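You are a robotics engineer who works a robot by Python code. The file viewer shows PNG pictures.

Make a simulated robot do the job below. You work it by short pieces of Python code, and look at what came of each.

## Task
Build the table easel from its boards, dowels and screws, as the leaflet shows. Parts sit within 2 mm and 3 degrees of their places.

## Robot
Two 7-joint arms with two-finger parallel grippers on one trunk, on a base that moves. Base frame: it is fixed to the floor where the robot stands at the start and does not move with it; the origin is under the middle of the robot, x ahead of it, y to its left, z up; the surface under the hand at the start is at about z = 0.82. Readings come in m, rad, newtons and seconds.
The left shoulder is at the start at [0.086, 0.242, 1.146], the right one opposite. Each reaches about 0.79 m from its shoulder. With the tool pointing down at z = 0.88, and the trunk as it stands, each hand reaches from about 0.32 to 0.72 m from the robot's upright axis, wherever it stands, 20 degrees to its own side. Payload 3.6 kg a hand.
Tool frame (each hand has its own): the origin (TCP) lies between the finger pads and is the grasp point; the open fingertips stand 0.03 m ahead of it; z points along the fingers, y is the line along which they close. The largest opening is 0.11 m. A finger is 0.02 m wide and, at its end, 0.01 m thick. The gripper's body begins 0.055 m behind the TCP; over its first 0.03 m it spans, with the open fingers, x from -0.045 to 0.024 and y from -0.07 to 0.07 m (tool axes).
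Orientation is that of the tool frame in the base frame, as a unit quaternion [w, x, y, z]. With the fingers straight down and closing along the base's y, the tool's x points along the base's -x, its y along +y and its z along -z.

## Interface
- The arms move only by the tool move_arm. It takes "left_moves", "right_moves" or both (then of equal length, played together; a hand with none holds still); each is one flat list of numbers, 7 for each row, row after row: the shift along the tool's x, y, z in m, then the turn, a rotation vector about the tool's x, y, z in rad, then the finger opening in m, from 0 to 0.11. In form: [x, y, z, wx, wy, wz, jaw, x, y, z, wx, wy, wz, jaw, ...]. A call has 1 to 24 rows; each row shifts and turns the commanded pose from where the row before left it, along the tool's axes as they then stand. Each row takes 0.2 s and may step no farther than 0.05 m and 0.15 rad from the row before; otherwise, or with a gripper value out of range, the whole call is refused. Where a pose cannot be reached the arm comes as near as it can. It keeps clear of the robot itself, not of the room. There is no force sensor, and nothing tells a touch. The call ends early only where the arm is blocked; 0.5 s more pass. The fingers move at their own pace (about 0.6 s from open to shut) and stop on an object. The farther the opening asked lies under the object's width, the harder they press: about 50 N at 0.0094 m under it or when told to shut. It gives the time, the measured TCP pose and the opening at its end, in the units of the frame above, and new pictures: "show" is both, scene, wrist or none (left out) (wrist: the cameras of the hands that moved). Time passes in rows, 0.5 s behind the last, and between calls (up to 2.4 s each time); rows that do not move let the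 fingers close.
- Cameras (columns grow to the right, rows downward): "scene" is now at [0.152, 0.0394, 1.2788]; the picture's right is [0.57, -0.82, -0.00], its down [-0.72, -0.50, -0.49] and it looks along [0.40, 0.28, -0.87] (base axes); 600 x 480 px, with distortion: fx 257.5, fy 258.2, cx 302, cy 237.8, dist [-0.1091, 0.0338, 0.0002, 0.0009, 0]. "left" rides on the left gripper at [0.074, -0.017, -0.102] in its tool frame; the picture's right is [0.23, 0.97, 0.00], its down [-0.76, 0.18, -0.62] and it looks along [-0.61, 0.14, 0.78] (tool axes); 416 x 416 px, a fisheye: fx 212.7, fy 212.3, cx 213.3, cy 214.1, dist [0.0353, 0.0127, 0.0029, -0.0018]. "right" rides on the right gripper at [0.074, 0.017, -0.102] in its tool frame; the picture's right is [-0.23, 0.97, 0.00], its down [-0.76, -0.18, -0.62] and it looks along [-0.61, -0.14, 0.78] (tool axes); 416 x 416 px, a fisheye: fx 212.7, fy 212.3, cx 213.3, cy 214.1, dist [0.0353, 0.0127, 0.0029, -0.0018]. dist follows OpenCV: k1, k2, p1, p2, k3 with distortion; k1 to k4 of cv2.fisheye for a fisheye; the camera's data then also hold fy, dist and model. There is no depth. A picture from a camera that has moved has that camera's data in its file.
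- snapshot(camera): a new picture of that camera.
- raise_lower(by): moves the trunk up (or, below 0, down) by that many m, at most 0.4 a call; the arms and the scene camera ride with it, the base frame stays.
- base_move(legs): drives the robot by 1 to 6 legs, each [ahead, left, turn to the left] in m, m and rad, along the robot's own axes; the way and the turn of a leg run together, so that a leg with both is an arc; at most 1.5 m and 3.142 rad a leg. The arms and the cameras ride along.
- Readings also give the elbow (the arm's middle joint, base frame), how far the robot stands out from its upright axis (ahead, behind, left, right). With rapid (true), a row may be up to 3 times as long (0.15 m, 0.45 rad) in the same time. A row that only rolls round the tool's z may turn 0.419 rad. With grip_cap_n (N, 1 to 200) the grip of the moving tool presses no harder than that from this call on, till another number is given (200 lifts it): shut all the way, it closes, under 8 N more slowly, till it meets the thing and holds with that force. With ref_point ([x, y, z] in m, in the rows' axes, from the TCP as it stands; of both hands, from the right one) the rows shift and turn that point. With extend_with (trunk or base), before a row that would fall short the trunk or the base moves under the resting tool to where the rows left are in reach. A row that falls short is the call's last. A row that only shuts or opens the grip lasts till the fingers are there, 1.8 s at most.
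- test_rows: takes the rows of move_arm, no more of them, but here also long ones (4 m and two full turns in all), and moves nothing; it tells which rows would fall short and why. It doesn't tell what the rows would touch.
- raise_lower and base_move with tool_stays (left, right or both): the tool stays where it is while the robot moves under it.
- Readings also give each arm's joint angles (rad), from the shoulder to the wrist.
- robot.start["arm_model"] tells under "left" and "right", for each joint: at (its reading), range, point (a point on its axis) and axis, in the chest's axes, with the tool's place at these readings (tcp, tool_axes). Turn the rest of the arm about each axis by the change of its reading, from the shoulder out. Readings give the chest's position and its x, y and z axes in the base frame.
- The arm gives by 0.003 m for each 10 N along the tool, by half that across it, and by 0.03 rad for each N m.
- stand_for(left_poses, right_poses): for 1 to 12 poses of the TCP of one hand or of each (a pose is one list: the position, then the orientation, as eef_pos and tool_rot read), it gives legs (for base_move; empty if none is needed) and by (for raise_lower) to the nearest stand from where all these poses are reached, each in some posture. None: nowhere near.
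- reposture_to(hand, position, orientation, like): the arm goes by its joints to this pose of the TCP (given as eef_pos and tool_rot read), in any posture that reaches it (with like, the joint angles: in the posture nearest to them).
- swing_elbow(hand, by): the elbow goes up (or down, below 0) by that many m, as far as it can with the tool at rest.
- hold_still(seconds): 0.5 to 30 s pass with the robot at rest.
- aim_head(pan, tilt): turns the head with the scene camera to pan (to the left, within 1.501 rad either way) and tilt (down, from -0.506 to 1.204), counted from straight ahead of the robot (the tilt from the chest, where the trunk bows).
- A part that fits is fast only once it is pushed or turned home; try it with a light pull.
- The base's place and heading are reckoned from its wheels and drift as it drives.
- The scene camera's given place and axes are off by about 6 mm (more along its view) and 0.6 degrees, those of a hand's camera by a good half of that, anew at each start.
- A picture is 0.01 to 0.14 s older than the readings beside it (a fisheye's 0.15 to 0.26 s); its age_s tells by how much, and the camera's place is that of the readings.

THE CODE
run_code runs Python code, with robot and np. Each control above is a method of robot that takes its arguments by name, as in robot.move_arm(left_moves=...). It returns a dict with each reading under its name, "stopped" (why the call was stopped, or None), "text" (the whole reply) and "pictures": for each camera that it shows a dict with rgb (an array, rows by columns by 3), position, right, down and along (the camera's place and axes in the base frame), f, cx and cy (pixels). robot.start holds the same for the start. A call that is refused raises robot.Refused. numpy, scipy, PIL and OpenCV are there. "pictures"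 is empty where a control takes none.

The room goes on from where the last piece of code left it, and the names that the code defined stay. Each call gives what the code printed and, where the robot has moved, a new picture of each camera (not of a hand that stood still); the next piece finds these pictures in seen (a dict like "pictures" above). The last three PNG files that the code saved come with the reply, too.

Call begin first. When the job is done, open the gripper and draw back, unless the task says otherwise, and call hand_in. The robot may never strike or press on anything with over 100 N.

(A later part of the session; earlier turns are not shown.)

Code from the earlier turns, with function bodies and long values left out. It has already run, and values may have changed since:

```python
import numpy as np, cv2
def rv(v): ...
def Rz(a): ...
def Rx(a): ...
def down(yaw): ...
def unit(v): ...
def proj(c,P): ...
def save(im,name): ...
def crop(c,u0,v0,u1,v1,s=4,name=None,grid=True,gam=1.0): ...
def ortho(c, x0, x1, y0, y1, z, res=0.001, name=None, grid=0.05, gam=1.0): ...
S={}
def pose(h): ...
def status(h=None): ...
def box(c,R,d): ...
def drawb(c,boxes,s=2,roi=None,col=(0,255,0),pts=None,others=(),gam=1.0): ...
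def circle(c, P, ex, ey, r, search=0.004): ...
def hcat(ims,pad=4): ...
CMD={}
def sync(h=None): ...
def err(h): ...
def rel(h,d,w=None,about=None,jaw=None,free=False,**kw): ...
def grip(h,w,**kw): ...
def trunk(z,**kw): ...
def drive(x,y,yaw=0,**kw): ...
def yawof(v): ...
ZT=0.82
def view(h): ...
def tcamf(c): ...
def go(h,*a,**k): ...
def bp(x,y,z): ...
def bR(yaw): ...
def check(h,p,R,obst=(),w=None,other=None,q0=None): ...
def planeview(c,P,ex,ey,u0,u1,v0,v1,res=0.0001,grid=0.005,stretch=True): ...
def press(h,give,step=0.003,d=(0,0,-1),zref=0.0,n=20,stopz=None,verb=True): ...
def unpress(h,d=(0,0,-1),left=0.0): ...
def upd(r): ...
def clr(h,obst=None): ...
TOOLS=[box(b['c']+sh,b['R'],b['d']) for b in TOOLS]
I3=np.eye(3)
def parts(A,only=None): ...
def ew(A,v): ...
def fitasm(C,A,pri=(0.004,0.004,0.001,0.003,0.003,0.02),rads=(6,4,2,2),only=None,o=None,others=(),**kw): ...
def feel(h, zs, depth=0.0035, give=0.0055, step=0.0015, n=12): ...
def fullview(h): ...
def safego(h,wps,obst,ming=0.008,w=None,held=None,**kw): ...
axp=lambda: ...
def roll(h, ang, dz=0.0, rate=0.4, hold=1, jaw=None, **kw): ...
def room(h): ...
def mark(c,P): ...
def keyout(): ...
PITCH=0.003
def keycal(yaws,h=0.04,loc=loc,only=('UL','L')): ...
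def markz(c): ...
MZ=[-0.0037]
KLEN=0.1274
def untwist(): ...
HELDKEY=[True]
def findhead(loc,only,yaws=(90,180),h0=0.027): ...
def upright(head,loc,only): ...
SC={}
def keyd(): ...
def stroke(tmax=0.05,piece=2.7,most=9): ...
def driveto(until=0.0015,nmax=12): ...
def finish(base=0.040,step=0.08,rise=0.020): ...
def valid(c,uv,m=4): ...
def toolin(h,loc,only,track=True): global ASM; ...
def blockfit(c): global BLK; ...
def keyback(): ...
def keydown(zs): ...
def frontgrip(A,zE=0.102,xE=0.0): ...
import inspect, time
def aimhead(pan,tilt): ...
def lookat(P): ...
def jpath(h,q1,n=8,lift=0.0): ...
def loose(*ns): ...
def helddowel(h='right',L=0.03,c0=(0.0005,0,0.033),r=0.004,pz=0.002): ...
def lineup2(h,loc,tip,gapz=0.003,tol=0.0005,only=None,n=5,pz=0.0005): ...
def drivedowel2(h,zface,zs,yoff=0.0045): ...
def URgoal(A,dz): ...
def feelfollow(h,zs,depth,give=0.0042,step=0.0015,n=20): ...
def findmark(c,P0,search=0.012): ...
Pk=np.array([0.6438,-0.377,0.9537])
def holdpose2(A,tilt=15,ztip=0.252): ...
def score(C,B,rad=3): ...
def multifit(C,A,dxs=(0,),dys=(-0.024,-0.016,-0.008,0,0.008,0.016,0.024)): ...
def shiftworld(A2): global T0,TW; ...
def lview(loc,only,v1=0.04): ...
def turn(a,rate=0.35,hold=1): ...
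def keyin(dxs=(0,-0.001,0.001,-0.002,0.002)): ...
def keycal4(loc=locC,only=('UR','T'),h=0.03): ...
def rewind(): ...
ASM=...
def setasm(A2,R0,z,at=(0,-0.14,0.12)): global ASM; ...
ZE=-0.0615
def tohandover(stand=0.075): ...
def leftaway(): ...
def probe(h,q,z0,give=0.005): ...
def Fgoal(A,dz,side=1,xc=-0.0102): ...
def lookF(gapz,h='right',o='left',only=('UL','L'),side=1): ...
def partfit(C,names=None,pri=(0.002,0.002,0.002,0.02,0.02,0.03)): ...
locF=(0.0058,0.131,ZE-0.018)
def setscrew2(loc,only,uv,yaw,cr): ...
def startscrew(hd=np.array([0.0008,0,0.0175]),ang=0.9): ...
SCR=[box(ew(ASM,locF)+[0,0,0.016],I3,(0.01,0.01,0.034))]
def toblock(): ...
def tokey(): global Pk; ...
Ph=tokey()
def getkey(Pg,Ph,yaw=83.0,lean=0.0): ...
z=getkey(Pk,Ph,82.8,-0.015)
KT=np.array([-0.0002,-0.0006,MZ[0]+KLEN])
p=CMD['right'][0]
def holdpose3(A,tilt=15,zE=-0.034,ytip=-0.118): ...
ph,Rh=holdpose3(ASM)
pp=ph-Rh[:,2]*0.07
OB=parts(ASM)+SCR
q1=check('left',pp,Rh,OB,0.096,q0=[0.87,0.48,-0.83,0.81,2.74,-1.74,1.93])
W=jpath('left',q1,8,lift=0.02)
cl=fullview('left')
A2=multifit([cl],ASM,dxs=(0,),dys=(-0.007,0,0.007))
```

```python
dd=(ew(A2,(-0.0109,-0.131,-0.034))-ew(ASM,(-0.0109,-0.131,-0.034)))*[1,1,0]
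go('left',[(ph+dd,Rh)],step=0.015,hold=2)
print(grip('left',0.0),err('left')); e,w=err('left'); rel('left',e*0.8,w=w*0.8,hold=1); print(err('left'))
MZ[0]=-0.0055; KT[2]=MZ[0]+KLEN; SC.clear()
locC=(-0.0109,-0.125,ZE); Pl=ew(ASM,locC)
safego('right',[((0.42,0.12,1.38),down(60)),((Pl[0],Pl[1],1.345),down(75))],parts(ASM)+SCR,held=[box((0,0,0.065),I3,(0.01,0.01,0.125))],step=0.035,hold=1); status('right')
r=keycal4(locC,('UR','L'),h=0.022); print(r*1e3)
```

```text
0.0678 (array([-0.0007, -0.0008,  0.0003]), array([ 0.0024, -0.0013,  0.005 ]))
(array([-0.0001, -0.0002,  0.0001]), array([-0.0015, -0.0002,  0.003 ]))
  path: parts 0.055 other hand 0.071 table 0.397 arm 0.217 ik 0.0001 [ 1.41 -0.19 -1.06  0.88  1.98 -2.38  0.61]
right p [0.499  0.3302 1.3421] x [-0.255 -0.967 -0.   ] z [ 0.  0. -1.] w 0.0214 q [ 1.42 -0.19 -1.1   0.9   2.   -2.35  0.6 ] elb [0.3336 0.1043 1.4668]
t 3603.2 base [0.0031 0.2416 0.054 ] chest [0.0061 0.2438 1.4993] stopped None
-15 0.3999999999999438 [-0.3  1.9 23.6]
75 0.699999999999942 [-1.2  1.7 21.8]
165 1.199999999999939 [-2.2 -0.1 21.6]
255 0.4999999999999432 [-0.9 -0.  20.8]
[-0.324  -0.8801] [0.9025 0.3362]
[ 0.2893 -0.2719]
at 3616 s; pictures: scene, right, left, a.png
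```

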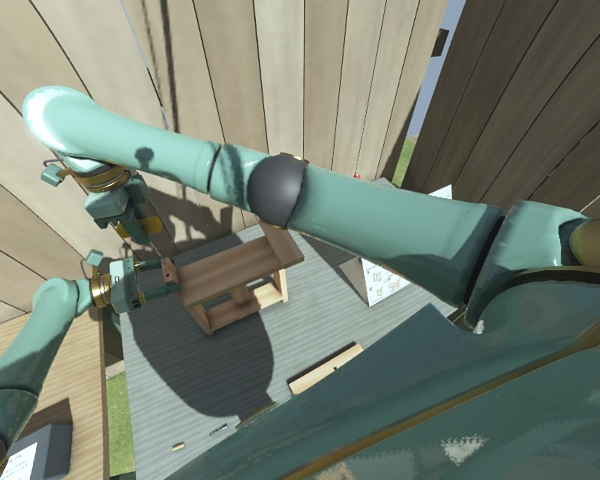

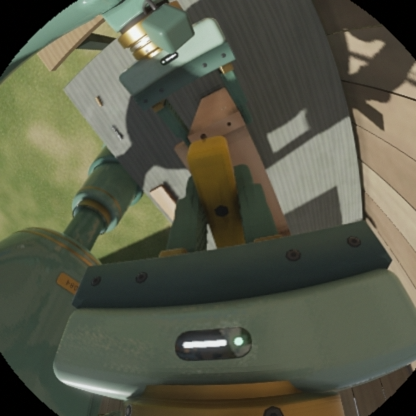

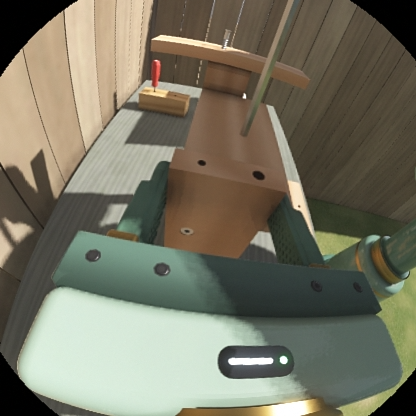

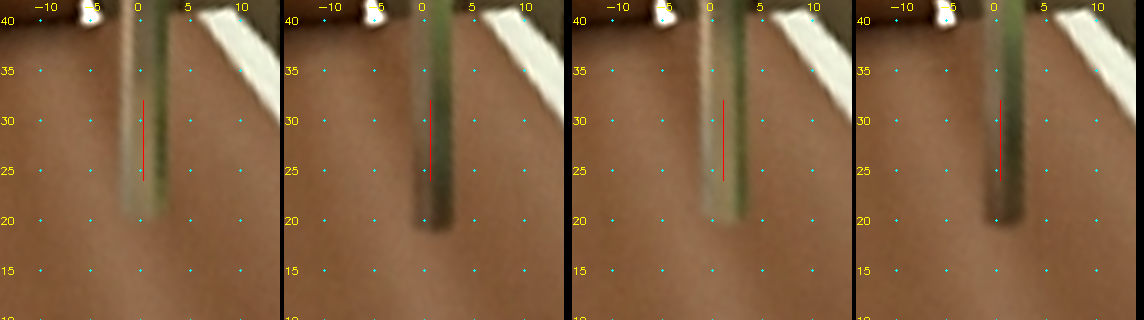

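```python
KT[:2]=[0.0002,-0.00045]
Pl=ew(ASM,locF); R=down(225)
safego('right',[((0.50,0.30,1.36),R),(Pl+[0,0,0.03+0.018]-R@KT,R)],parts(ASM)+SCR,held=[box((0,0,0.065),I3,(0.01,0.01,0.115))],step=0.035,hold=2); status('right'); print(room('right'))
cr=fullview('right'); A2=fitasm([cr],ASM,pri=(0.004,0.003,0.001,0.003,0.003,0.02),rads=(7,4,2,2),inner=True,sp=0.003,only=['FL','L'],o=Pl); print((ew(A2,locF)-Pl)*1e3)
save(drawb(cr,parts(A2),2,(0,0,416,416),gam=0.8),'b.png')
save(lview(locF,['FL','UL','L'],0.06),'a.png')
```

```text
path: parts 0.014 other hand 0.051 table 0.373 arm 0.192 ik 0.0003 [ 1.28  0.52 -0.97  1.48  2.33 -2.62 -1.97]
right p [0.5129 0.0718 1.3505] x [0.71  0.704 0.   ] z [ 0.  0. -1.] w 0.0214 q [ 1.36  0.56 -1.08  1.48  2.3  -2.47 -2.06] elb [ 0.3207 -0.1255  1.4496]
t 3619.6 base [0.0031 0.2416 0.054 ] chest [0.0057 0.2441 1.497 ] stopped None
[5.934, -1.222]
  fit n 444/467 med 0.31 in 0.69 e [-0.4 -0.5 -0.4  1.5 -1.8 -9.1] sd [0.2 0.1 0.5 2.2 2.7 1.1]
[-0.414  -0.4822 -0.4121]
at 3620 s; pictures: scene, right, b.png, a.png
```

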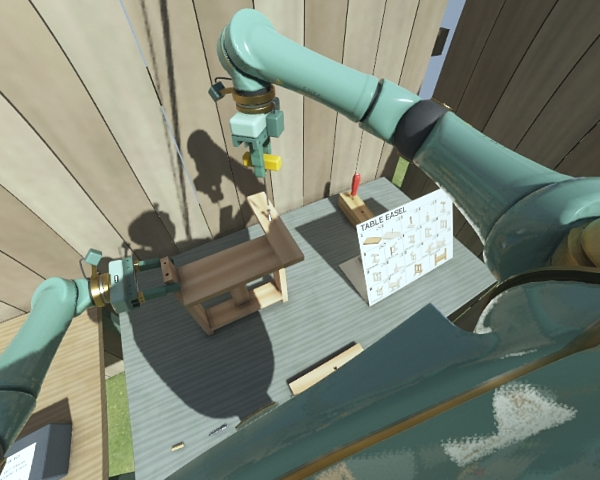

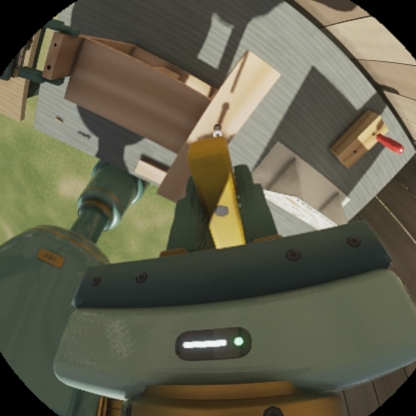

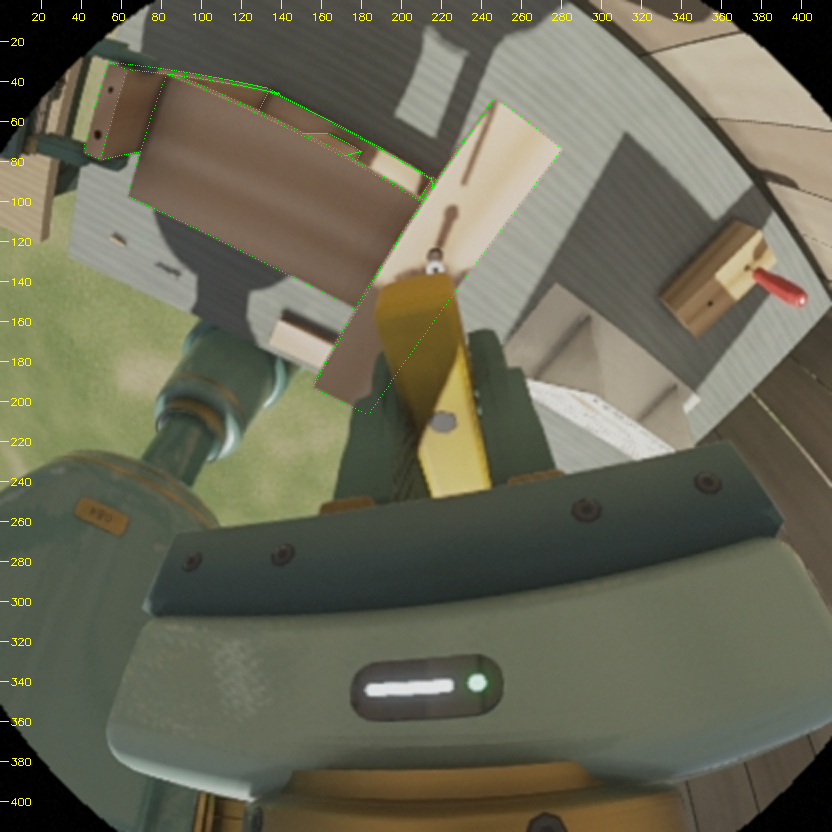

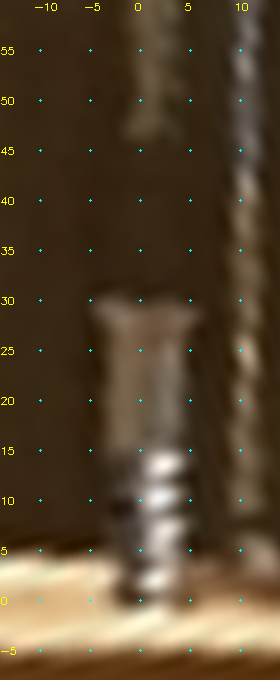

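```python
SC.update(loc=locF,only=['FL'],off=[-0.0004,0],h=0.0296,ymax=250); SC['anchor']=pose('left')[0]
t0=time.time(); r=keyin(); print(r)
if r[0] and stroke(): SC['off']=[0,0]; print(driveto(until=0.005,nmax=3))
save(lview(locF,['FL','UL','L'],0.045),'a.png'); print(time.time()-t0,KT*1e3,SC['h'],err('left'))
```

```text
(True, 1, 0.4, 0)
  turned 4.9 head 28.7 (by pitch 27.2) twist 11 give [0.4 1.  2.4] socket [ 0.2 -1.8]
   not in [-0.4 -1.4  0.5] [0.3 0.8 3.2]
(True, 3, 0, 1)  turned 5.3 head 26.0 (by pitch 25.2) twist 9 give [ 2.4 -1.   0.8] socket [ 0.2 -1.6]
(True, 2, 0, 0)  turned 5.3 head 23.3 (by pitch 23.0) twist 16 give [ 1.9 -0.5  5.4] socket [ 0.3 -1.7]
   not in [-0.5 -2.   0.6] [1.3 0.  7.8]
(True, 4, 0, 1)  turned 5.3 head 21.0 (by pitch 20.6) twist 17 give [ 0.8 -0.8  2.4] socket [-0.2 -1.7]
True
431.23961567878723 [ -1.8     -0.45   125.7327] 0.02072095170355051 (array([-0.0006,  0.0004,  0.0009]), array([-0.0036,  0.0012, -0.0051]))
at 3690 s; pictures: scene, right, a.png
```

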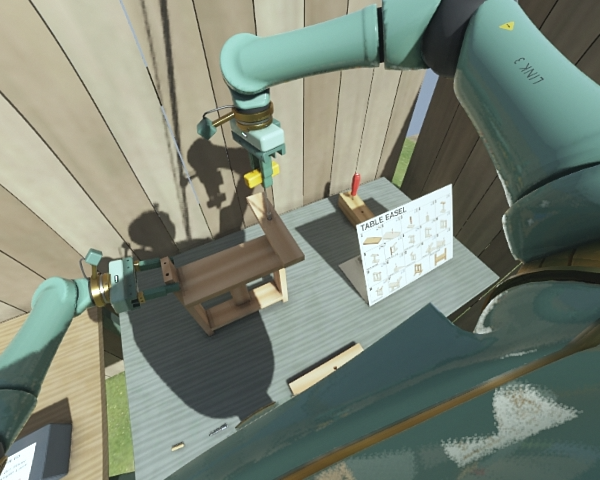

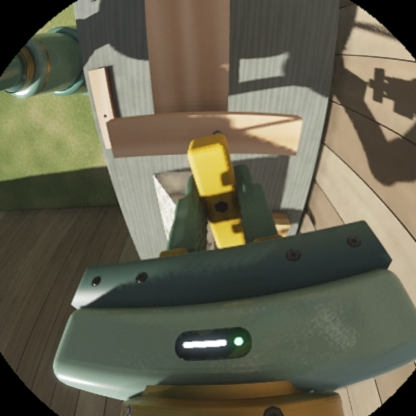

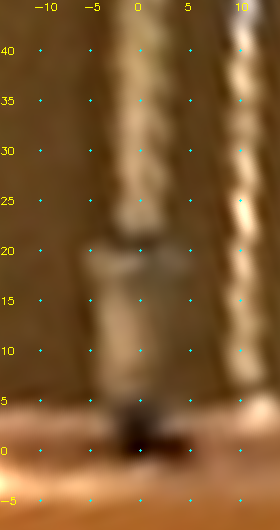

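```python
SC['off']=[0.001,0]; KT[0]=-0.0003; SC['h']=0.0205
t0=time.time(); print(driveto(until=0.005,nmax=4))
save(lview(locF,['FL','UL','L'],0.035),'a.png'); print(time.time()-t0,KT*1e3,SC['h'],err('left'))
```

```text
(True, 4, 0, 0)  turned 5.3 head 18.5 (by pitch 18.0) twist 20 give [-0.7 -1.7  2.6] socket [-0.4 -0.5]
(True, 4, 0.7, 0)  turned 4.6 head 16.4 (by pitch 16.0) twist 20 give [ 0.9 -0.5  3.3] socket [-0.7 -0.4]
   not in [-1.9 -0.7 -4.1] [-2.9 -0.5 19.6]
STOPPED stopped in row 2 (right hand): the arm was blocked; the commanded pose is now the measured one
Traceback (most recent call last):
  File "code365", line 2, in <module>
    t0=time.time(); print(driveto(until=0.005,nmax=4))
                          ~~~~~~~^^^^^^^^^^^^^^^^^^^^
  File "code316", line 13, in keyin
    p0=CMD['right'][0].copy(); R0=CMD['right'][1].copy(); rel('right',(0,0,d[2]-0.003),hold=1)
                                                          ~~~^^^^^^^^^^^^^^^^^^^^^^^^^^^^^^^^^
RuntimeError: stopped
at 3737 s; pictures: scene, right
```

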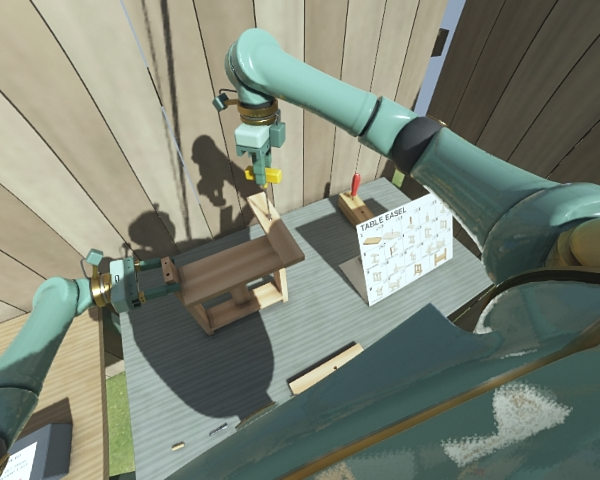

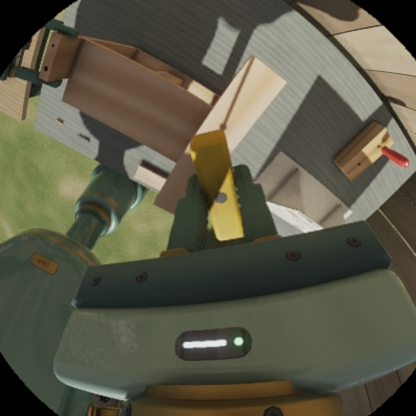

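```python
status('right'); print(err('right'))
rel('right',(0,0,0.012),step=0.006,hold=2); sync('right')
def markz2(c):
    ct=tcamf(c); ct['rgb']=c['rgb']; best=(0,-1)
    for z0 in (-0.008,-0.003,0.002,0.007,0.012,0.017):
        P2,sc,im=circle(ct,(0.0005,0,z0),(1,0,0),(0,1,0),0.0034,0.003)
        D=P2-ct['position']; t=(0.0005-ct['position'][0])/D[0]
        if sc>best[1]: best=((ct['position']+D*t)[2],sc)
    return best
c=view('right'); print(markz2(c),MZ,S['right_width']); save(crop(c,150,100,290,260,5,gam=0.8),'b.png')
save(lview(locF,['FL','UL','L'],0.045),'a.png'); print(SC['h'],err('left'))
```

```text
right p [0.5186 0.0715 1.3275] x [0.692 0.721 0.027] z [ 0.007  0.031 -1.   ] w 0.0208 q [ 1.26  0.55 -1.01  1.48  2.2  -2.43 -2.16] elb [ 0.3153 -0.1235  1.4247]
t 3737.3 base [0.0031 0.2415 0.054 ] chest [0.0057 0.2435 1.4985] stopped stopped in row 2 (right hand): the arm was blocked; the commanded pose is now the measured one
(array([0., 0., 0.]), array([0., 0., 0.]))
(np.float64(0.022028190169046294), 0.1764494627714157) [np.float64(0.0021046693113912613)] 0.0208
0.01610870366376238 (array([0.0007, 0.0003, 0.0002]), array([-0.0024,  0.0016, -0.0019]))
at 3739 s; pictures: scene, right, b.png, a.png
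```

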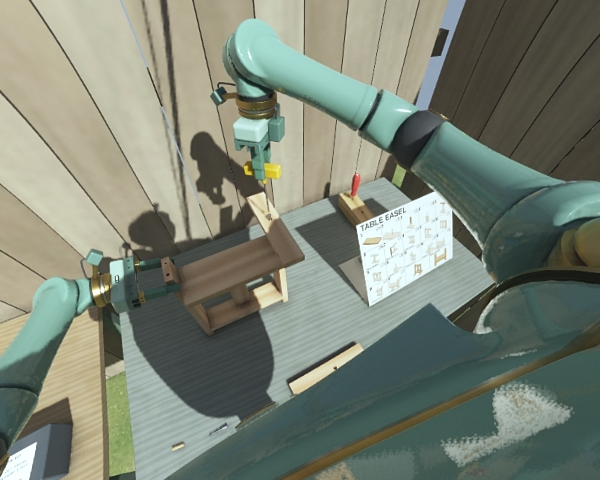

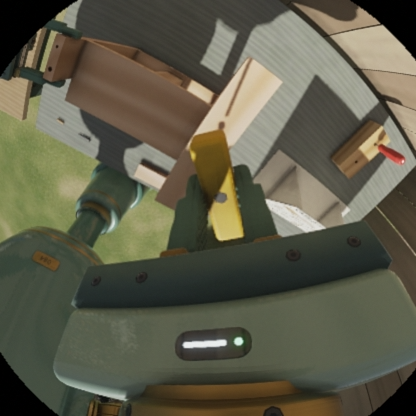

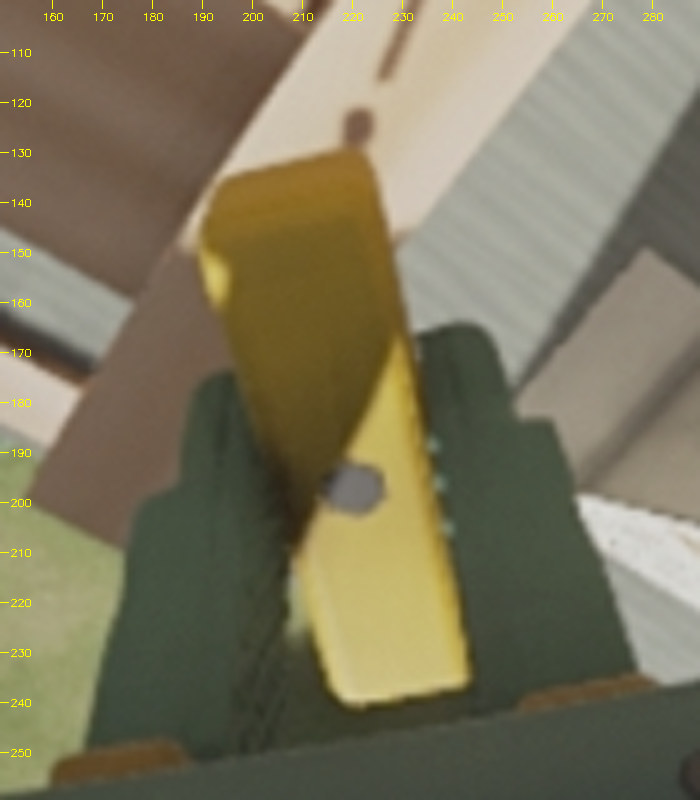

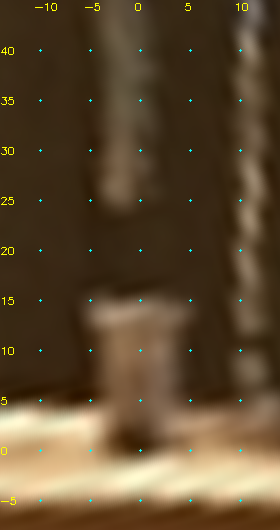

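```python
_th=np.linspace(0,2*np.pi,20,endpoint=False)
_disc=np.vstack([np.c_[r_*np.cos(_th),r_*np.sin(_th),0*_th] for r_ in (0.001,0.002,0.003)]); _ring=np.vstack([np.c_[r_*np.cos(_th),r_*np.sin(_th),0*_th] for r_ in (0.0044,0.0054)])
def markz(c):
    ct=tcamf(c); f=c['rgb'].astype(np.float32); sat=(f[...,0]+f[...,1]-2*f[...,2])/(f[...,0]+f[...,1]+2*f[...,2]+20); best=(0,-1)
    def samp(P): uv=proj(ct,P).astype(np.float32); return cv2.remap(sat,uv[None,:,0],uv[None,:,1],cv2.INTER_LINEAR).mean()
    for z in np.arange(-0.012,0.016,0.0003):
        for y in (-0.0008,0,0.0008):
            o=np.array([0.0005,y,z]); s=samp(o+_ring)-samp(o+_disc)
            if s>best[1]: best=(z,s)
    return best[0],float(best[1])*1.0
z,sc=markz(view('right')); print(z,sc); MZ[0]=z; KT[2]=z+KLEN
y=yawof(-CMD['right'][1][:,0]); R=down(y); Pt=ew(ASM,(-0.022,0.131,ZE-0.018))
go('right',[(CMD['right'][0]+[0,0,0.006],R),(Pt+[0,0,0.03+KT[2]],R),(Pt+[0,0,0.004+KT[2]],R)],step=0.015,hold=2)
print(markz(view('right')))
press('right',0.003,step=0.0015)
r=upd(robot.move_arm(right_moves=[0,0,0,0,0,0,0.0]*3,grip_cap_n=8)); print(S['right_width'])
for i in range(9):
    rel('right',(0,0,-0.002),hold=1); z,sc=markz(view('right')); e=err('right')[0]; print('  mark %.1f %.2f give %.1f'%(z*1e3,sc,e[2]*1e3),S['right_width'])
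    if z<-0.004 or e[2]>0.011: break
r=upd(robot.move_arm(right_moves=[0,0,0,0,0,0,0.0]*5,grip_cap_n=200)); print(S['right_width'])
unpress('right'); rel('right',(0,0,0.025),step=0.01,hold=2,free=True); print(markz(view('right')),S['right_width'])
c=view('right'); save(crop(c,150,100,290,260,5,gam=0.8),'b.png')
```

```text
0.008399999999999994 0.25423792004585266
(np.float64(0.008399999999999994), 0.2504212260246277)
  (z,give) 1318.1/-0.6 1317.4/0.2 1316.0/0.3 1315.8/1.6 1315.8/3.1 lat [0.1 0.4]
0.0214
  mark 8.4 0.25 give 5.0 0.0214
  mark 8.4 0.25 give 7.3 0.0215
  mark 8.1 0.25 give 8.0 0.0219
  mark 7.8 0.25 give 9.4 0.0218
  mark 6.0 0.25 give 9.2 0.0219
  mark 3.6 0.25 give 9.7 0.0219
  mark 1.8 0.25 give 9.5 0.0218
  mark 0.6 0.25 give 9.5 0.0219
  mark -2.4 0.25 give 9.6 0.0223
0.0211
(np.float64(-0.0027000000000000027), 0.24330934882164001) 0.0211
at 3753 s; pictures: scene, right, b.png
```

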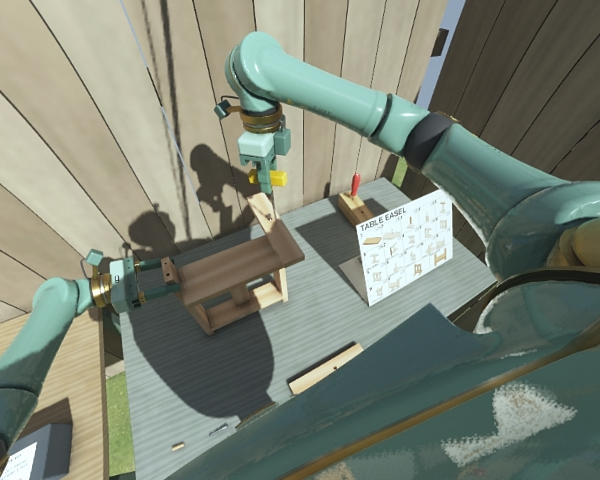

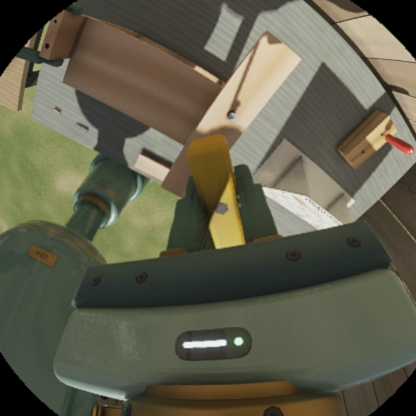

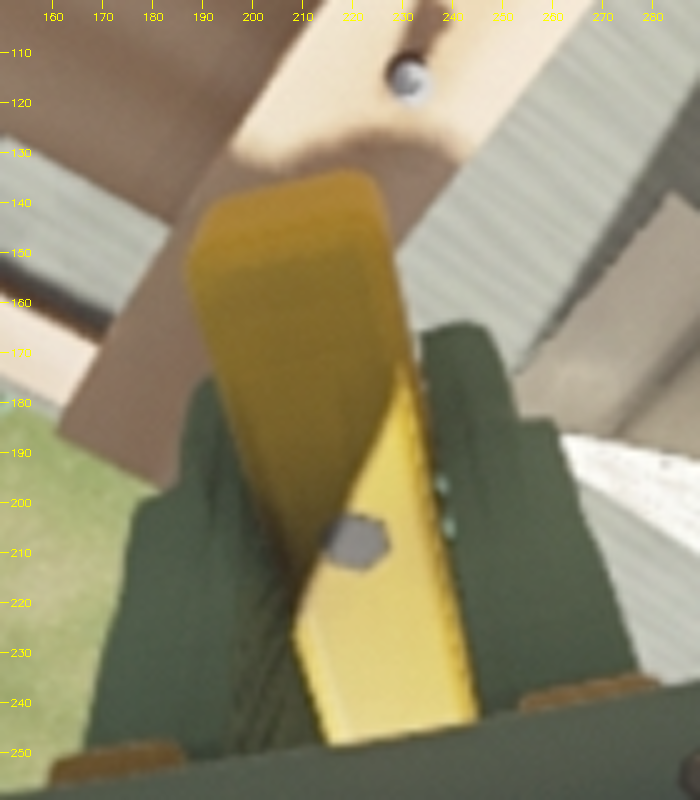

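```python
MZ[0]=-0.0027; KT[2]=MZ[0]+KLEN; anc=SC.pop('anchor')
Pl=ew(ASM,locC)
safego('right',[(CMD['right'][0]+[0,0,0.015],None),((Pl[0],Pl[1],1.345),down(225))],parts(ASM)+SCR,held=[box((0,0,0.065),I3,(0.01,0.01,0.12))],step=0.035,hold=1)
r=keycal4(locC,('UR','L'),h=0.022); print(r*1e3); KT[:2]=r*[1,0.7]+[0,-0.00015]
def keyd():
    c=toolin('right',SC['loc'],SC['only']); z,sc=markz(c)
    if sc>0.12:
        if abs(z-MZ[0])>0.002: print('   key crept to %.1f'%(z*1e3)); MZ[0]=z
        else: MZ[0]=0.6*MZ[0]+0.4*z
        KT[2]=MZ[0]+KLEN
        if MZ[0]>0.006: raise RuntimeError('key far out')
    if err('right')[0][2]>0.010: rel('right',(0,0,0.010),hold=1); raise RuntimeError('too much give')
    head=ew(ASM,SC['loc'])+np.r_[SC['off'],SC['h']]; SC['t']=(head-c['tp'])@c['tR']
    return head-(c['tp']+c['tR']@KT)
Pl=ew(ASM,locF); R=down(225); SC['h']=0.0153
roll('right',-np.radians(240),rate=0.4,hold=0)
safego('right',[((0.50,0.30,1.35),R),(Pl+[0,0,SC['h']+0.010]-R@KT+[0,0.02,0.01],R),(Pl+[0,0,SC['h']+0.008]-R@KT,R)],parts(ASM),held=[box((0,0,0.065),I3,(0.01,0.01,0.115))],step=0.035,hold=2)
SC['anchor']=anc
t0=time.time(); r=keyin(); print(r)
if r[0] and stroke(): print(driveto(until=0.005,nmax=3))
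save(lview(locF,['FL','UL','L'],0.03),'b.png'); print(time.time()-t0,KT*1e3,SC['h'],err('left'))
```

```text
path: parts 0.016 other hand 0.070 table 0.399 arm 0.217 ik 0.0002 [ 1.44 -0.17 -1.13  0.9   2.02 -2.33 -2.03]
255 0.4999999999999432 [-0.3  0.4 21. ]
165 7.5999999999999 [-1.8  1.1 21.3]
75 -0.20000000000005258 [ 0.4  3.  21.3]
-15 -6.200000000000016 [ 0.2  1.5 22.8]
[-5.6263  0.0544] [-6.3676 -0.2954]
[-5.997  -0.1205]
  path: parts 0.026 other hand 0.059 table 0.380 arm 0.201 ik 0.0002 [ 1.26  0.51 -1.01  1.46  2.21 -2.49 -2.09]
(True, 1, 0.4, 0)
  turned 4.9 head 15.0 (by pitch 12.9) twist -4 give [-0.4  0.2  3.5] socket [-6.7 -0.6]
   not in [ 0.3 -1.2  0.6] [-0.2  1.9  2.7]
(True, 3, 0, 1)  turned 5.3 head 12.7 (by pitch 11.1) twist 25 give [0.1 0.5 4.3] socket [-6.6 -0.6]
(True, 3, 0.4, 0)  turned 4.9 head 12.4 (by pitch 9.3) twist 11 give [ 1.2 -0.3  4. ] socket [-6.4 -1. ]
check
False
346.41546654701233 [ -6.997   -0.2344 124.4626] 0.010407613634213757 (array([-0.0007, -0.0015, -0.0004]), array([-0.0056,  0.0008,  0.0008]))
at 3830 s; pictures: scene, right, a.png, b.png
```

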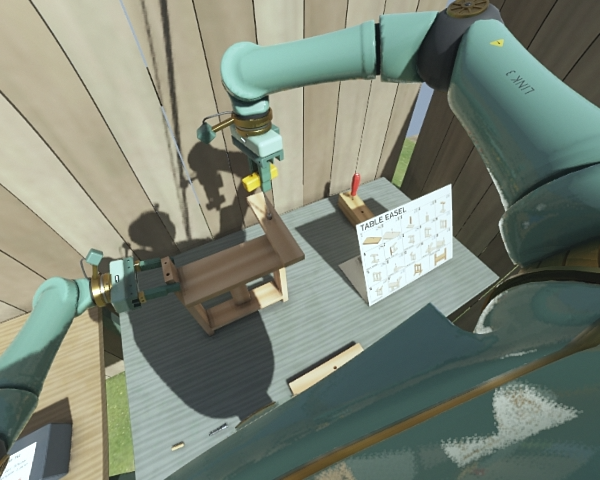

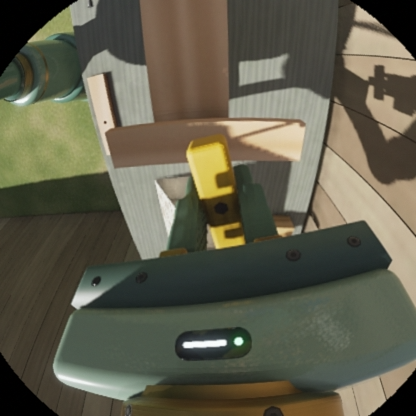

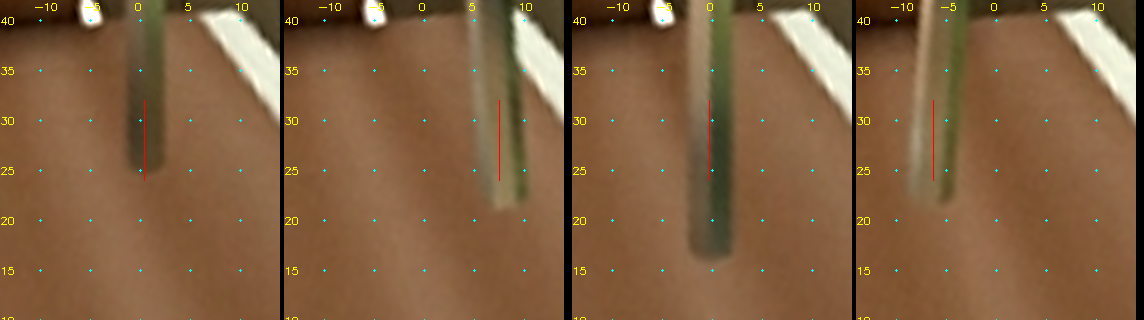

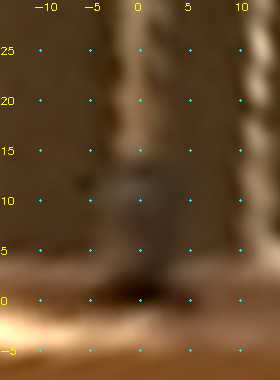

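```python
untwist(); keyout(); rel('right',(0,0,0.012),hold=1); sync('right'); anc=SC.pop('anchor')
def straighten(kx,Pt,yaw=180):
    R=down(yaw); z,sc=markz(view('right')); t=np.array([kx,0,z+KLEN])
    go('right',[(Pt+[0,0,0.03]-R@t,R),(Pt+[0,0,0.003]-R@t,R)],step=0.015,hold=2)
    press('right',0.004,step=0.0015)
    upd(robot.move_arm(right_moves=[0,0,0,0,0,0,0.0]*3,grip_cap_n=8))
    rel('right',R[:,0]*(kx+np.sign(kx)*0.0009),step=0.002,hold=2); print(err('right'))
    rel('right',-R[:,0]*np.sign(kx)*0.0006,hold=1)
    upd(robot.move_arm(right_moves=[0,0,0,0,0,0,0.0]*5,grip_cap_n=200))
    unpress('right'); rel('right',(0,0,0.035),step=0.012,hold=2,free=True); z,sc=markz(view('right')); print(z,sc,S['right_width']); MZ[0]=z; KT[2]=z+KLEN
roll('right',-np.radians(180),rate=0.4,hold=0); print(yawof(-CMD['right'][1][:,0]))
straighten(-0.0064,ew(ASM,(-0.024,0.131,ZE-0.018)),90)
Pl=ew(ASM,locC)
safego('right',[(CMD['right'][0]+[0,0,0.01],None),((Pl[0],Pl[1],1.345),down(75))],parts(ASM)+SCR,held=[box((0,0,0.065),I3,(0.01,0.01,0.12))],step=0.035,hold=1)
r=keycal4(locC,('UR','L'),h=0.022); print(r*1e3); KT[:2]=r*[1,0.7]+[0,-0.00015]
save(lview(locF,['FL','UL','L'],0.03),'b.png')
```

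```text
103.51986963527311
  (z,give) 1307.6/0.8 1306.3/1.0 1305.1/1.3 1304.6/2.3 1304.6/3.8 lat [-0.5  0.2]
(array([-0.0003, -0.0015,  0.0034]), array([-0.0059,  0.0027,  0.0024]))
-0.004200000000000002 0.23582695424556732 0.0214
  path: parts 0.022 other hand 0.071 table 0.400 arm 0.217 ik 0.0001 [ 1.62 -0.13 -1.51  0.9   2.24 -2.02  0.44]
-15 0.9999999999999402 [ 0.   2.6 24.5]
75 0.7999999999999414 [-0.7  2.  23.5]
165 2.0999999999999335 [-2.9  1.7 22.7]
255 0.2999999999999444 [-0.2  0.6 22.9]
[ 0.4133 -0.3799] [ 1.1129 -0.0019]
[ 0.7631 -0.1909]
at 3859 s; pictures: scene, right, a.png, b.png
```

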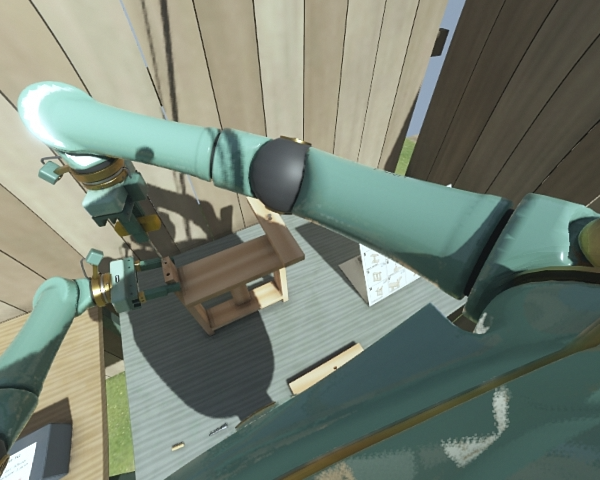

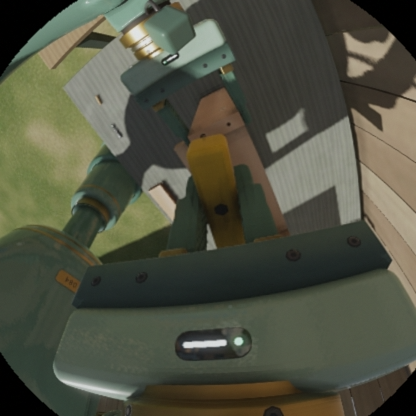

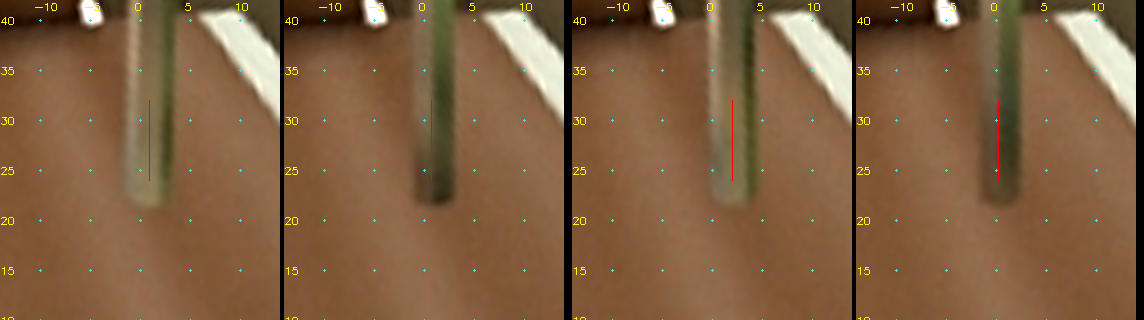

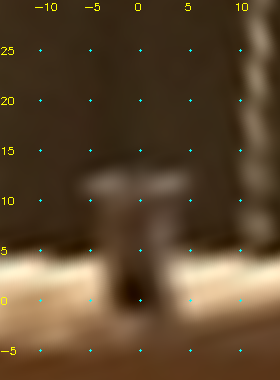

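```python
KT[:2]=[0.0005,-0.0003]
Pl=ew(ASM,locF); R=down(225); SC['h']=0.0124; SC['off']=[0.0007,0]
safego('right',[((0.50,0.30,1.35),R),(Pl+[0,0,SC['h']+0.010]-R@KT+[0,0.02,0.01],R),(Pl+[0,0,SC['h']+0.008]-R@KT,R)],parts(ASM),held=[box((0,0,0.065),I3,(0.01,0.01,0.115))],step=0.035,hold=2)
SC['anchor']=anc
t0=time.time(); r=keyin(); print(r)
if r[0] and stroke(): print(driveto(until=0.004,nmax=3))
save(lview(locF,['FL','UL','L'],0.02),'b.png'); print(time.time()-t0,KT*1e3,SC['h'],err('left'))
```

```text
path: parts 0.021 other hand 0.051 table 0.373 arm 0.192 ik 0.0003 [ 1.28  0.55 -1.05  1.49  2.21 -2.43 -2.11]
(True, 1, 0, 0)
  turned 5.3 head 9.7 (by pitch 9.9) twist 28 give [-0.7  0.4  3.8] socket [ 0.2 -0.8]
(True, 3, 0.4, 0)  turned 4.9 head 7.8 (by pitch 7.5) twist 30 give [0.2 0.9 3.5] socket [ 0.4 -0.6]
(True, 0, 0.7, 0)  turned 4.6 head 5.7 (by pitch 5.4) twist 26 give [-1.1  1.1  4.1] socket [ 0.1 -0.5]
(True, 0, 0, 0)  turned 4.1 head 2.7 (by pitch 3.5) twist 35 give [-0.8  1.   2.8] socket [0.3 0.2]
True
302.5742087364197 [  0.5     -0.3    123.1846] 0.0032295299511941222 (array([ 0.0004, -0.0015,  0.0019]), array([-0.0036,  0.0007, -0.0012]))
at 3912 s; pictures: scene, right, b.png
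```

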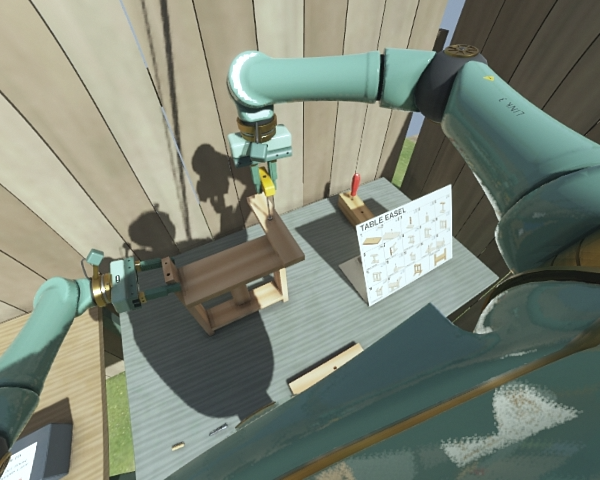

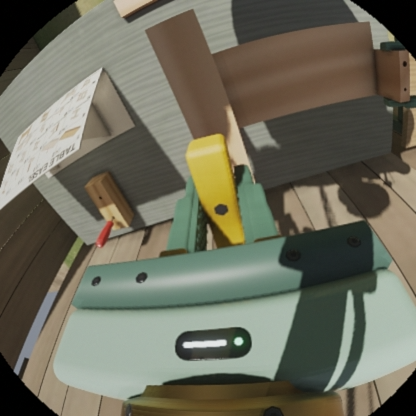

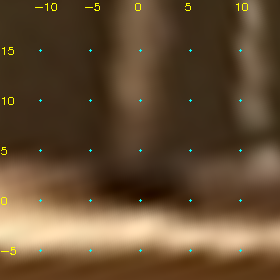

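```python
def finish2(lim=0.060,step=0.11):
    log=[]; turned=0; w=err('right')[1]; hit=False
    while room('right')[0]>0.6:
        st=step if w[2]<0.045 else 0.06
        turn(st,0.15); turned+=st; e,w=err('right'); log.append('%.0f'%(w[2]*1e3))
        if w[2]>lim or S['right_width']>0.0228: hit=True; break
        if e[2]<0.003: press('right',0.005,step=0.002,verb=False)
    SC['h']-=turned*PITCH/6.283
    print('  twist',' '.join(log),'| turned %.1f by pitch %.1f'%(turned,SC['h']*1e3),'left',(err('left')[1]*1e3).round(0),S['right_width'])
    return hit
done=finish2()
for k in range(2):
    if done: break
    rewind(); r=keyin(); print(r)
    if not r[0]: break
    done=finish2()
print(done)
if done: untwist(); keyout(); rel('right',(0,0,0.02),hold=1); SC.pop('anchor',None); sync('right')
```

```text
twist 33 35 36 36 35 35 37 35 32 39 35 | turned 1.2 by pitch 2.7 left [-2.  1. -3.] 0.0212
   key crept to 3.0
   not in [-1.2 -0.9  0.3] [ 0.3 -0.1  2.2]
(True, 1, 0, 1)
  twist 7 28 23 23 27 29 29 24 25 25 25 25 22 31 26 24 26 29 27 26 32 27 29 31 30 41 39 42 37 42 45 41 42 44 43 42 44 42 43 47 39 43 46 45 46 39 42 41 47 48 46 45 | turned 5.3 by pitch 0.1 left [-2.  1. -3.] 0.0214
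   not in [-0.2 -2.4  0. ] [0.1 1.  2.7]
   not in [-0.6 -2.8  0.3] [0.8 2.2 4. ]
(True, 4, 0.4, 2)
  twist 36 40 34 40 36 37 35 35 41 38 39 36 35 42 38 34 37 34 40 41 39 39 39 35 41 56 62 | turned 2.9 by pitch -1.3 left [ -3.   1. -10.] 0.0212
True
at 4017 s; pictures: scene, right
```

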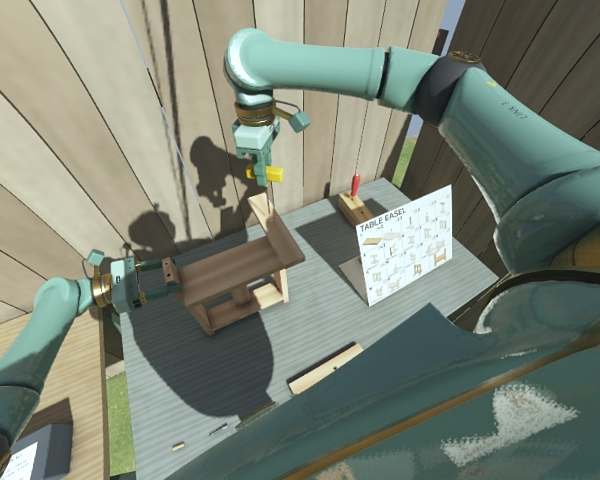

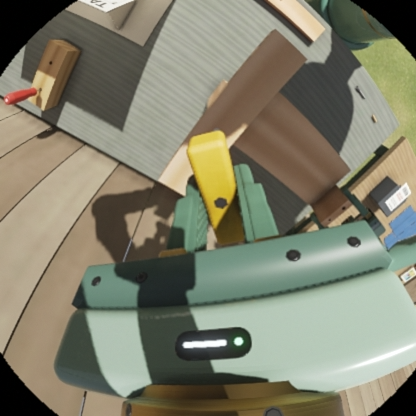

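```python
SC['h']=-0.0006; SC['anchor']=pose('left')[0]
rel('right',(0,0,-0.014),step=0.008,hold=1)
r=keyin(); print(r)
if r[0]:
    log=[]
    for i in range(10):
        turn(0.05,0.1); e,w=err('right'); log.append('%.0f/%.1f'%(w[2]*1e3,S['right_width']*1e3))
        if w[2]>0.070 or S['right_width']>0.0228: break
    print(log,err('left')[1]*1e3)
    untwist(); keyout()
rel('right',(0,0,0.02),hold=1); SC.pop('anchor',None); sync('right')
rel('right',CMD['right'][1][:,1]*0.035,hold=2)
cr=toolin('right',locF,['FL']); Pl=ew(ASM,locF); print(cr['position']-Pl,markz(cr))
ex=unit(np.cross(Pl-cr['position'],[0,0,1])); ey=np.cross([0,0,1],ex)
save(hcat([planeview(cr,Pl,ex,ey,-0.012,0.012,-0.012,0.012,0.00006),lview(locF,['FL','UL','L'],0.02)]),'a.png')
```

```text
(True, 1, 0.4, 0)
['69/23.7'] [ -3.0575  -0.936  -12.5245]
[-0.0865 -0.0049  0.2575] (np.float64(0.001799999999999996), 0.38806411623954773)
at 4026 s; pictures: scene, right, a.png
```

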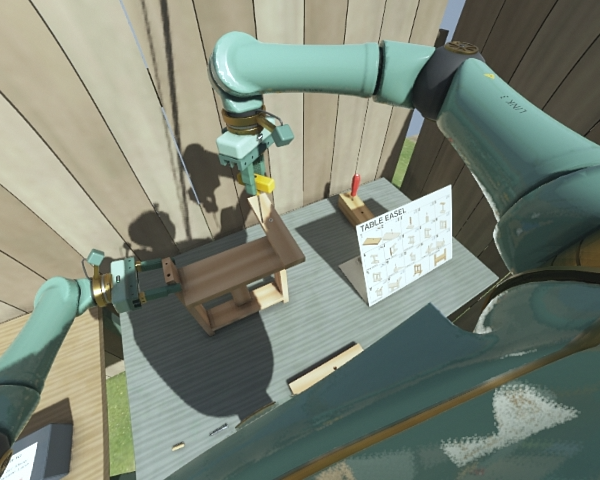

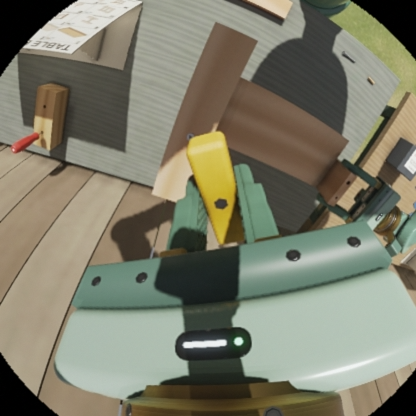

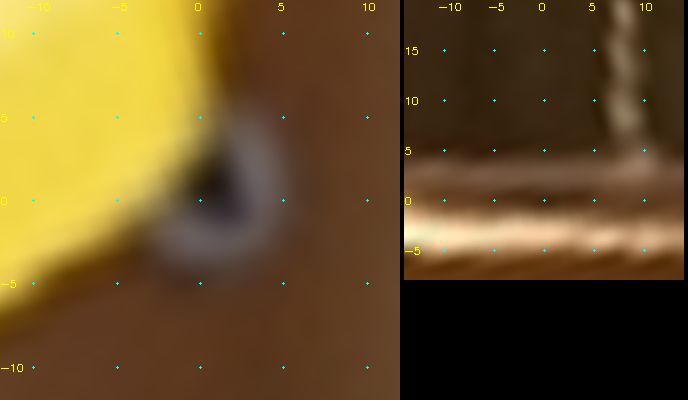

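```python
MZ[0]=0.0018; KT[2]=MZ[0]+KLEN; SCR=[]
Pl=ew(ASM,locC)
safego('right',[(CMD['right'][0]+[0,0,0.01],None),((Pl[0],Pl[1],1.35),down(75))],parts(ASM),held=[box((0,0,0.065),I3,(0.01,0.01,0.12))],step=0.035,hold=1)
r=keycal((75,-15),h=0.022,loc=locC,only=('UR','L')); print(r*1e3); KT[:2]=[r[0]+0.0003,-0.0004]
safego('right',[(CMD['right'][0]+[0,0,0.03],down(20)),((0.45,0.1,1.40),down(35))],parts(ASM),held=[box((0,0,0.065),I3,(0.01,0.01,0.13))],step=0.035)
e,w=err('left'); rel('left',e*0.6,w=w*0.6,hold=1); grip('left',0.096); sync('left'); p,R=CMD['left']
rel('left',-R[:,2]*0.07,step=0.02,free=True,hold=2)
cl=fullview('left'); A2=fitasm([cl],ASM,pri=(0.004,0.004,0.001,0.002,0.002,0.02),rads=(6,4,2,2),inner=True); setasm(A2,Rx(180),ZT+0.2813,at=(0,-0.131,ZE))
q1=check('left',bp(0.33,0.24,1.28),bR(-10),parts(ASM),0.022,q0=[1.4,0.98,-1.6,2.2,1.94,-1.78,1.64])
W=jpath('left',q1,8,lift=0.02); W[-1]=(bp(0.33,0.24,1.28),bR(-10)); W[1]=(W[1][0],W[1][1],0.022)
safego('left',W,parts(ASM),ming=0.015,w=0.096)
def toblock():
    safego('left',[(bp(0.33,0.24,1.28),bR(-10),0.022)],parts(ASM)+SCR)
    safego('right',[(bp(0.38,-0.26,1.40+max(0,S['chest position'][2]-1.5)),bR(35))],parts(ASM)+SCR,step=0.035)
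    drive(-0.005,-0.15,50,turnfirst=True); trunk(1.45)
toblock(); status(); print(markz(view('right')))
```

```text
path: parts 0.038 other hand 0.071 table 0.398 arm 0.222 ik 0.0001 [ 1.61 -0.13 -1.49  0.89  2.23 -2.04  0.45]
75 1.0999999999999395 [-2.1  3.2 21. ]
-15 2.999999999999928 [-0.4  3.8 22.7]
[ 1.6197 -1.7194]
  path: parts 0.025 other hand 0.046 table 0.368 arm 0.192 ik 0.0001 [ 1.78  0.65 -1.56  1.74  2.45 -2.06  1.23]
  fit n 448/488 med 0.15 in 0.94 e [-0.6 -4.3 -0.6  1.1  2.6 -1.3] sd [0.2 0.5 0.2 1.  1.2 1. ]
 ASM [0.5087 0.1986 1.1013] yaw -1.23
 left q [ 1.49  1.05 -1.58  2.26  2.07 -1.85  1.63] err 0.0000 other hand 0.285 table 0.430 leaflet 0.660 arm 0.730 parts 0.215 arm 0.326
  path: parts 0.047 other hand 0.245 table 0.323 arm 0.216 ik 0.0003 [ 0.94  0.95 -0.94  2.26  2.22 -2.36  1.87]
  path: parts 0.215 other hand 0.285 table 0.430 arm 0.302 ik 0.0000 [ 0.96  0.96 -0.96  2.26  2.23 -2.34  1.86]
  path: parts 0.189 other hand 0.298 table 0.550 arm 0.334 ik 0.0000 [ 1.81  1.01 -1.55  2.02  2.51 -2.12  1.14]
left p [0.0243 0.2591 1.2316] x [-0.762 -0.647 -0.002] z [ 0.005 -0.003 -1.   ] w 0.0215 q [ 1.37  1.05 -1.44  2.27  2.09 -1.95  1.67] elb [-0.2572  0.3237  1.4178]
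right p [ 0.4431 -0.0206  1.3535] x [-0.082 -0.997 -0.002] z [-0.004  0.002 -1.   ] w 0.0214 q [ 1.92  1.01 -1.68  2.02  2.49 -2.03  1.08] elb [ 0.5071 -0.3007  1.5118]
t 4052.2 base [ 0.001  -0.1472  0.877 ] chest [ 0.0005 -0.1447  1.4506] stopped None
(np.float64(0.0014999999999999961), 0.2629409432411194)
at 4052 s; pictures: scene, right, left, a.png
```

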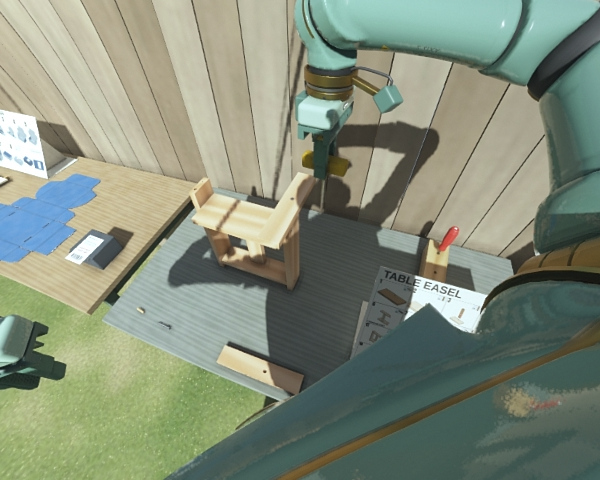

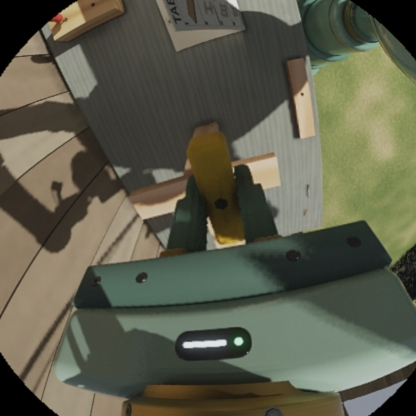

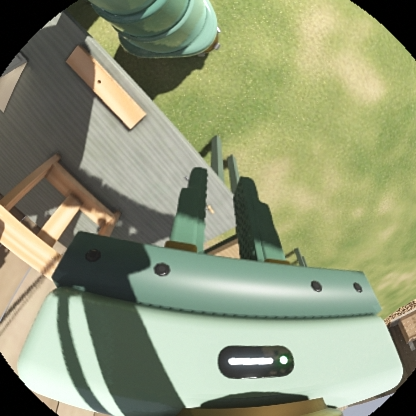

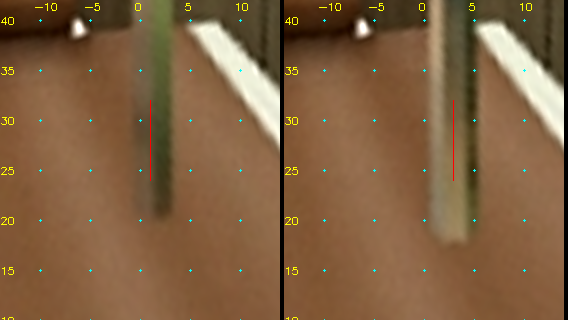

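```python
zs=keyback(); print(zs)
def keydown(zs):
    rel('right',(0,0,zs-0.055-CMD['right'][0][2]),step=0.012,hold=1); print(err('right')[0]*1e3)
    feel('right',zs,depth=0.07,give=0.002,step=0.002,n=6); unpress('right'); grip('right',0.042); HELDKEY[0]=False
    rel('right',(0,0,0.06),step=0.02,free=True,hold=2); c=view('right'); save(crop(c,110,60,330,280,3,gam=0.8),'a.png')
    p=CMD['right'][0]; safego('right',[((p[0],p[1],1.20),None),((0.58,-0.30,1.28),None),((0.47,-0.10,1.34),down(80),0.022)],parts(ASM),step=0.035); clr('right')
keydown(zs)
drive(0,0.22,10); status()
```

```text
path: parts 0.048 other hand 0.385 table 0.117 arm 0.188 ik 0.0001 [ 1.96  1.69 -2.54  1.44  1.92 -1.15 -0.5 ]
  right arm clear 0.189 [ 1.83  1.68 -2.44  1.43  1.94 -1.1  -0.52] [ 0.434 -0.492  1.428]
mark 0.29999999999999644 0.2861306667327881
  fit n 171/171 med 0.18 in 0.88 e [-4.6 -1.9  0.3  0.2 -0.1 -1.4] sd [0.2 0.1 0.4 1.8 2.  2.2]
[ -7.0773   1.0944 -55.0742]
  fit n 167/168 med 0.14 in 0.90 e [-1.  -0.6  0.1  0.9 -0.1 -0.7] sd [0.2 0.1 0.4 1.7 2.  1.9]
[-0.4703  0.3529 -4.8799]
  depth/give -2.9/-1.4 -2.0/-0.3 -1.1/0.8 1.6/0.1 4.4/-0.7 7.0/-1.3 8.8/-1.1
1.014520118223361
[-0.2177  0.9086 -0.5201]
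  depth/give 58.7/-1.7 59.5/-0.5 59.6/1.4 59.6/3.4
  path: parts 0.101 other hand 0.439 table 0.183 arm 0.159 ik 0.0000 [ 1.49  1.26 -1.17  2.15  2.59 -2.34  1.25]
  right arm clear 0.297 [ 1.39  1.26 -1.07  2.16  2.6  -2.38  1.29] [ 0.499 -0.373  1.443]
left p [0.2773 0.517  1.2318] x [-1.    -0.    -0.001] z [ 0.001 -0.004 -1.   ] w 0.0215 q [ 1.39  1.05 -1.46  2.27  2.09 -1.93  1.66] elb [0.1056 0.7475 1.4201]
right p [ 0.3852 -0.0438  1.3406] x [-0.765 -0.644  0.   ] z [ 0.003 -0.004 -1.   ] w 0.0221 q [ 1.39  1.25 -1.07  2.16  2.6  -2.38  1.29] elb [ 0.2296 -0.2709  1.4449]
t 4078.2 base [-0.0066  0.2225  0.183 ] chest [-0.0007  0.2245  1.4522] stopped None
at 4078 s; pictures: scene, right, left, a.png
```

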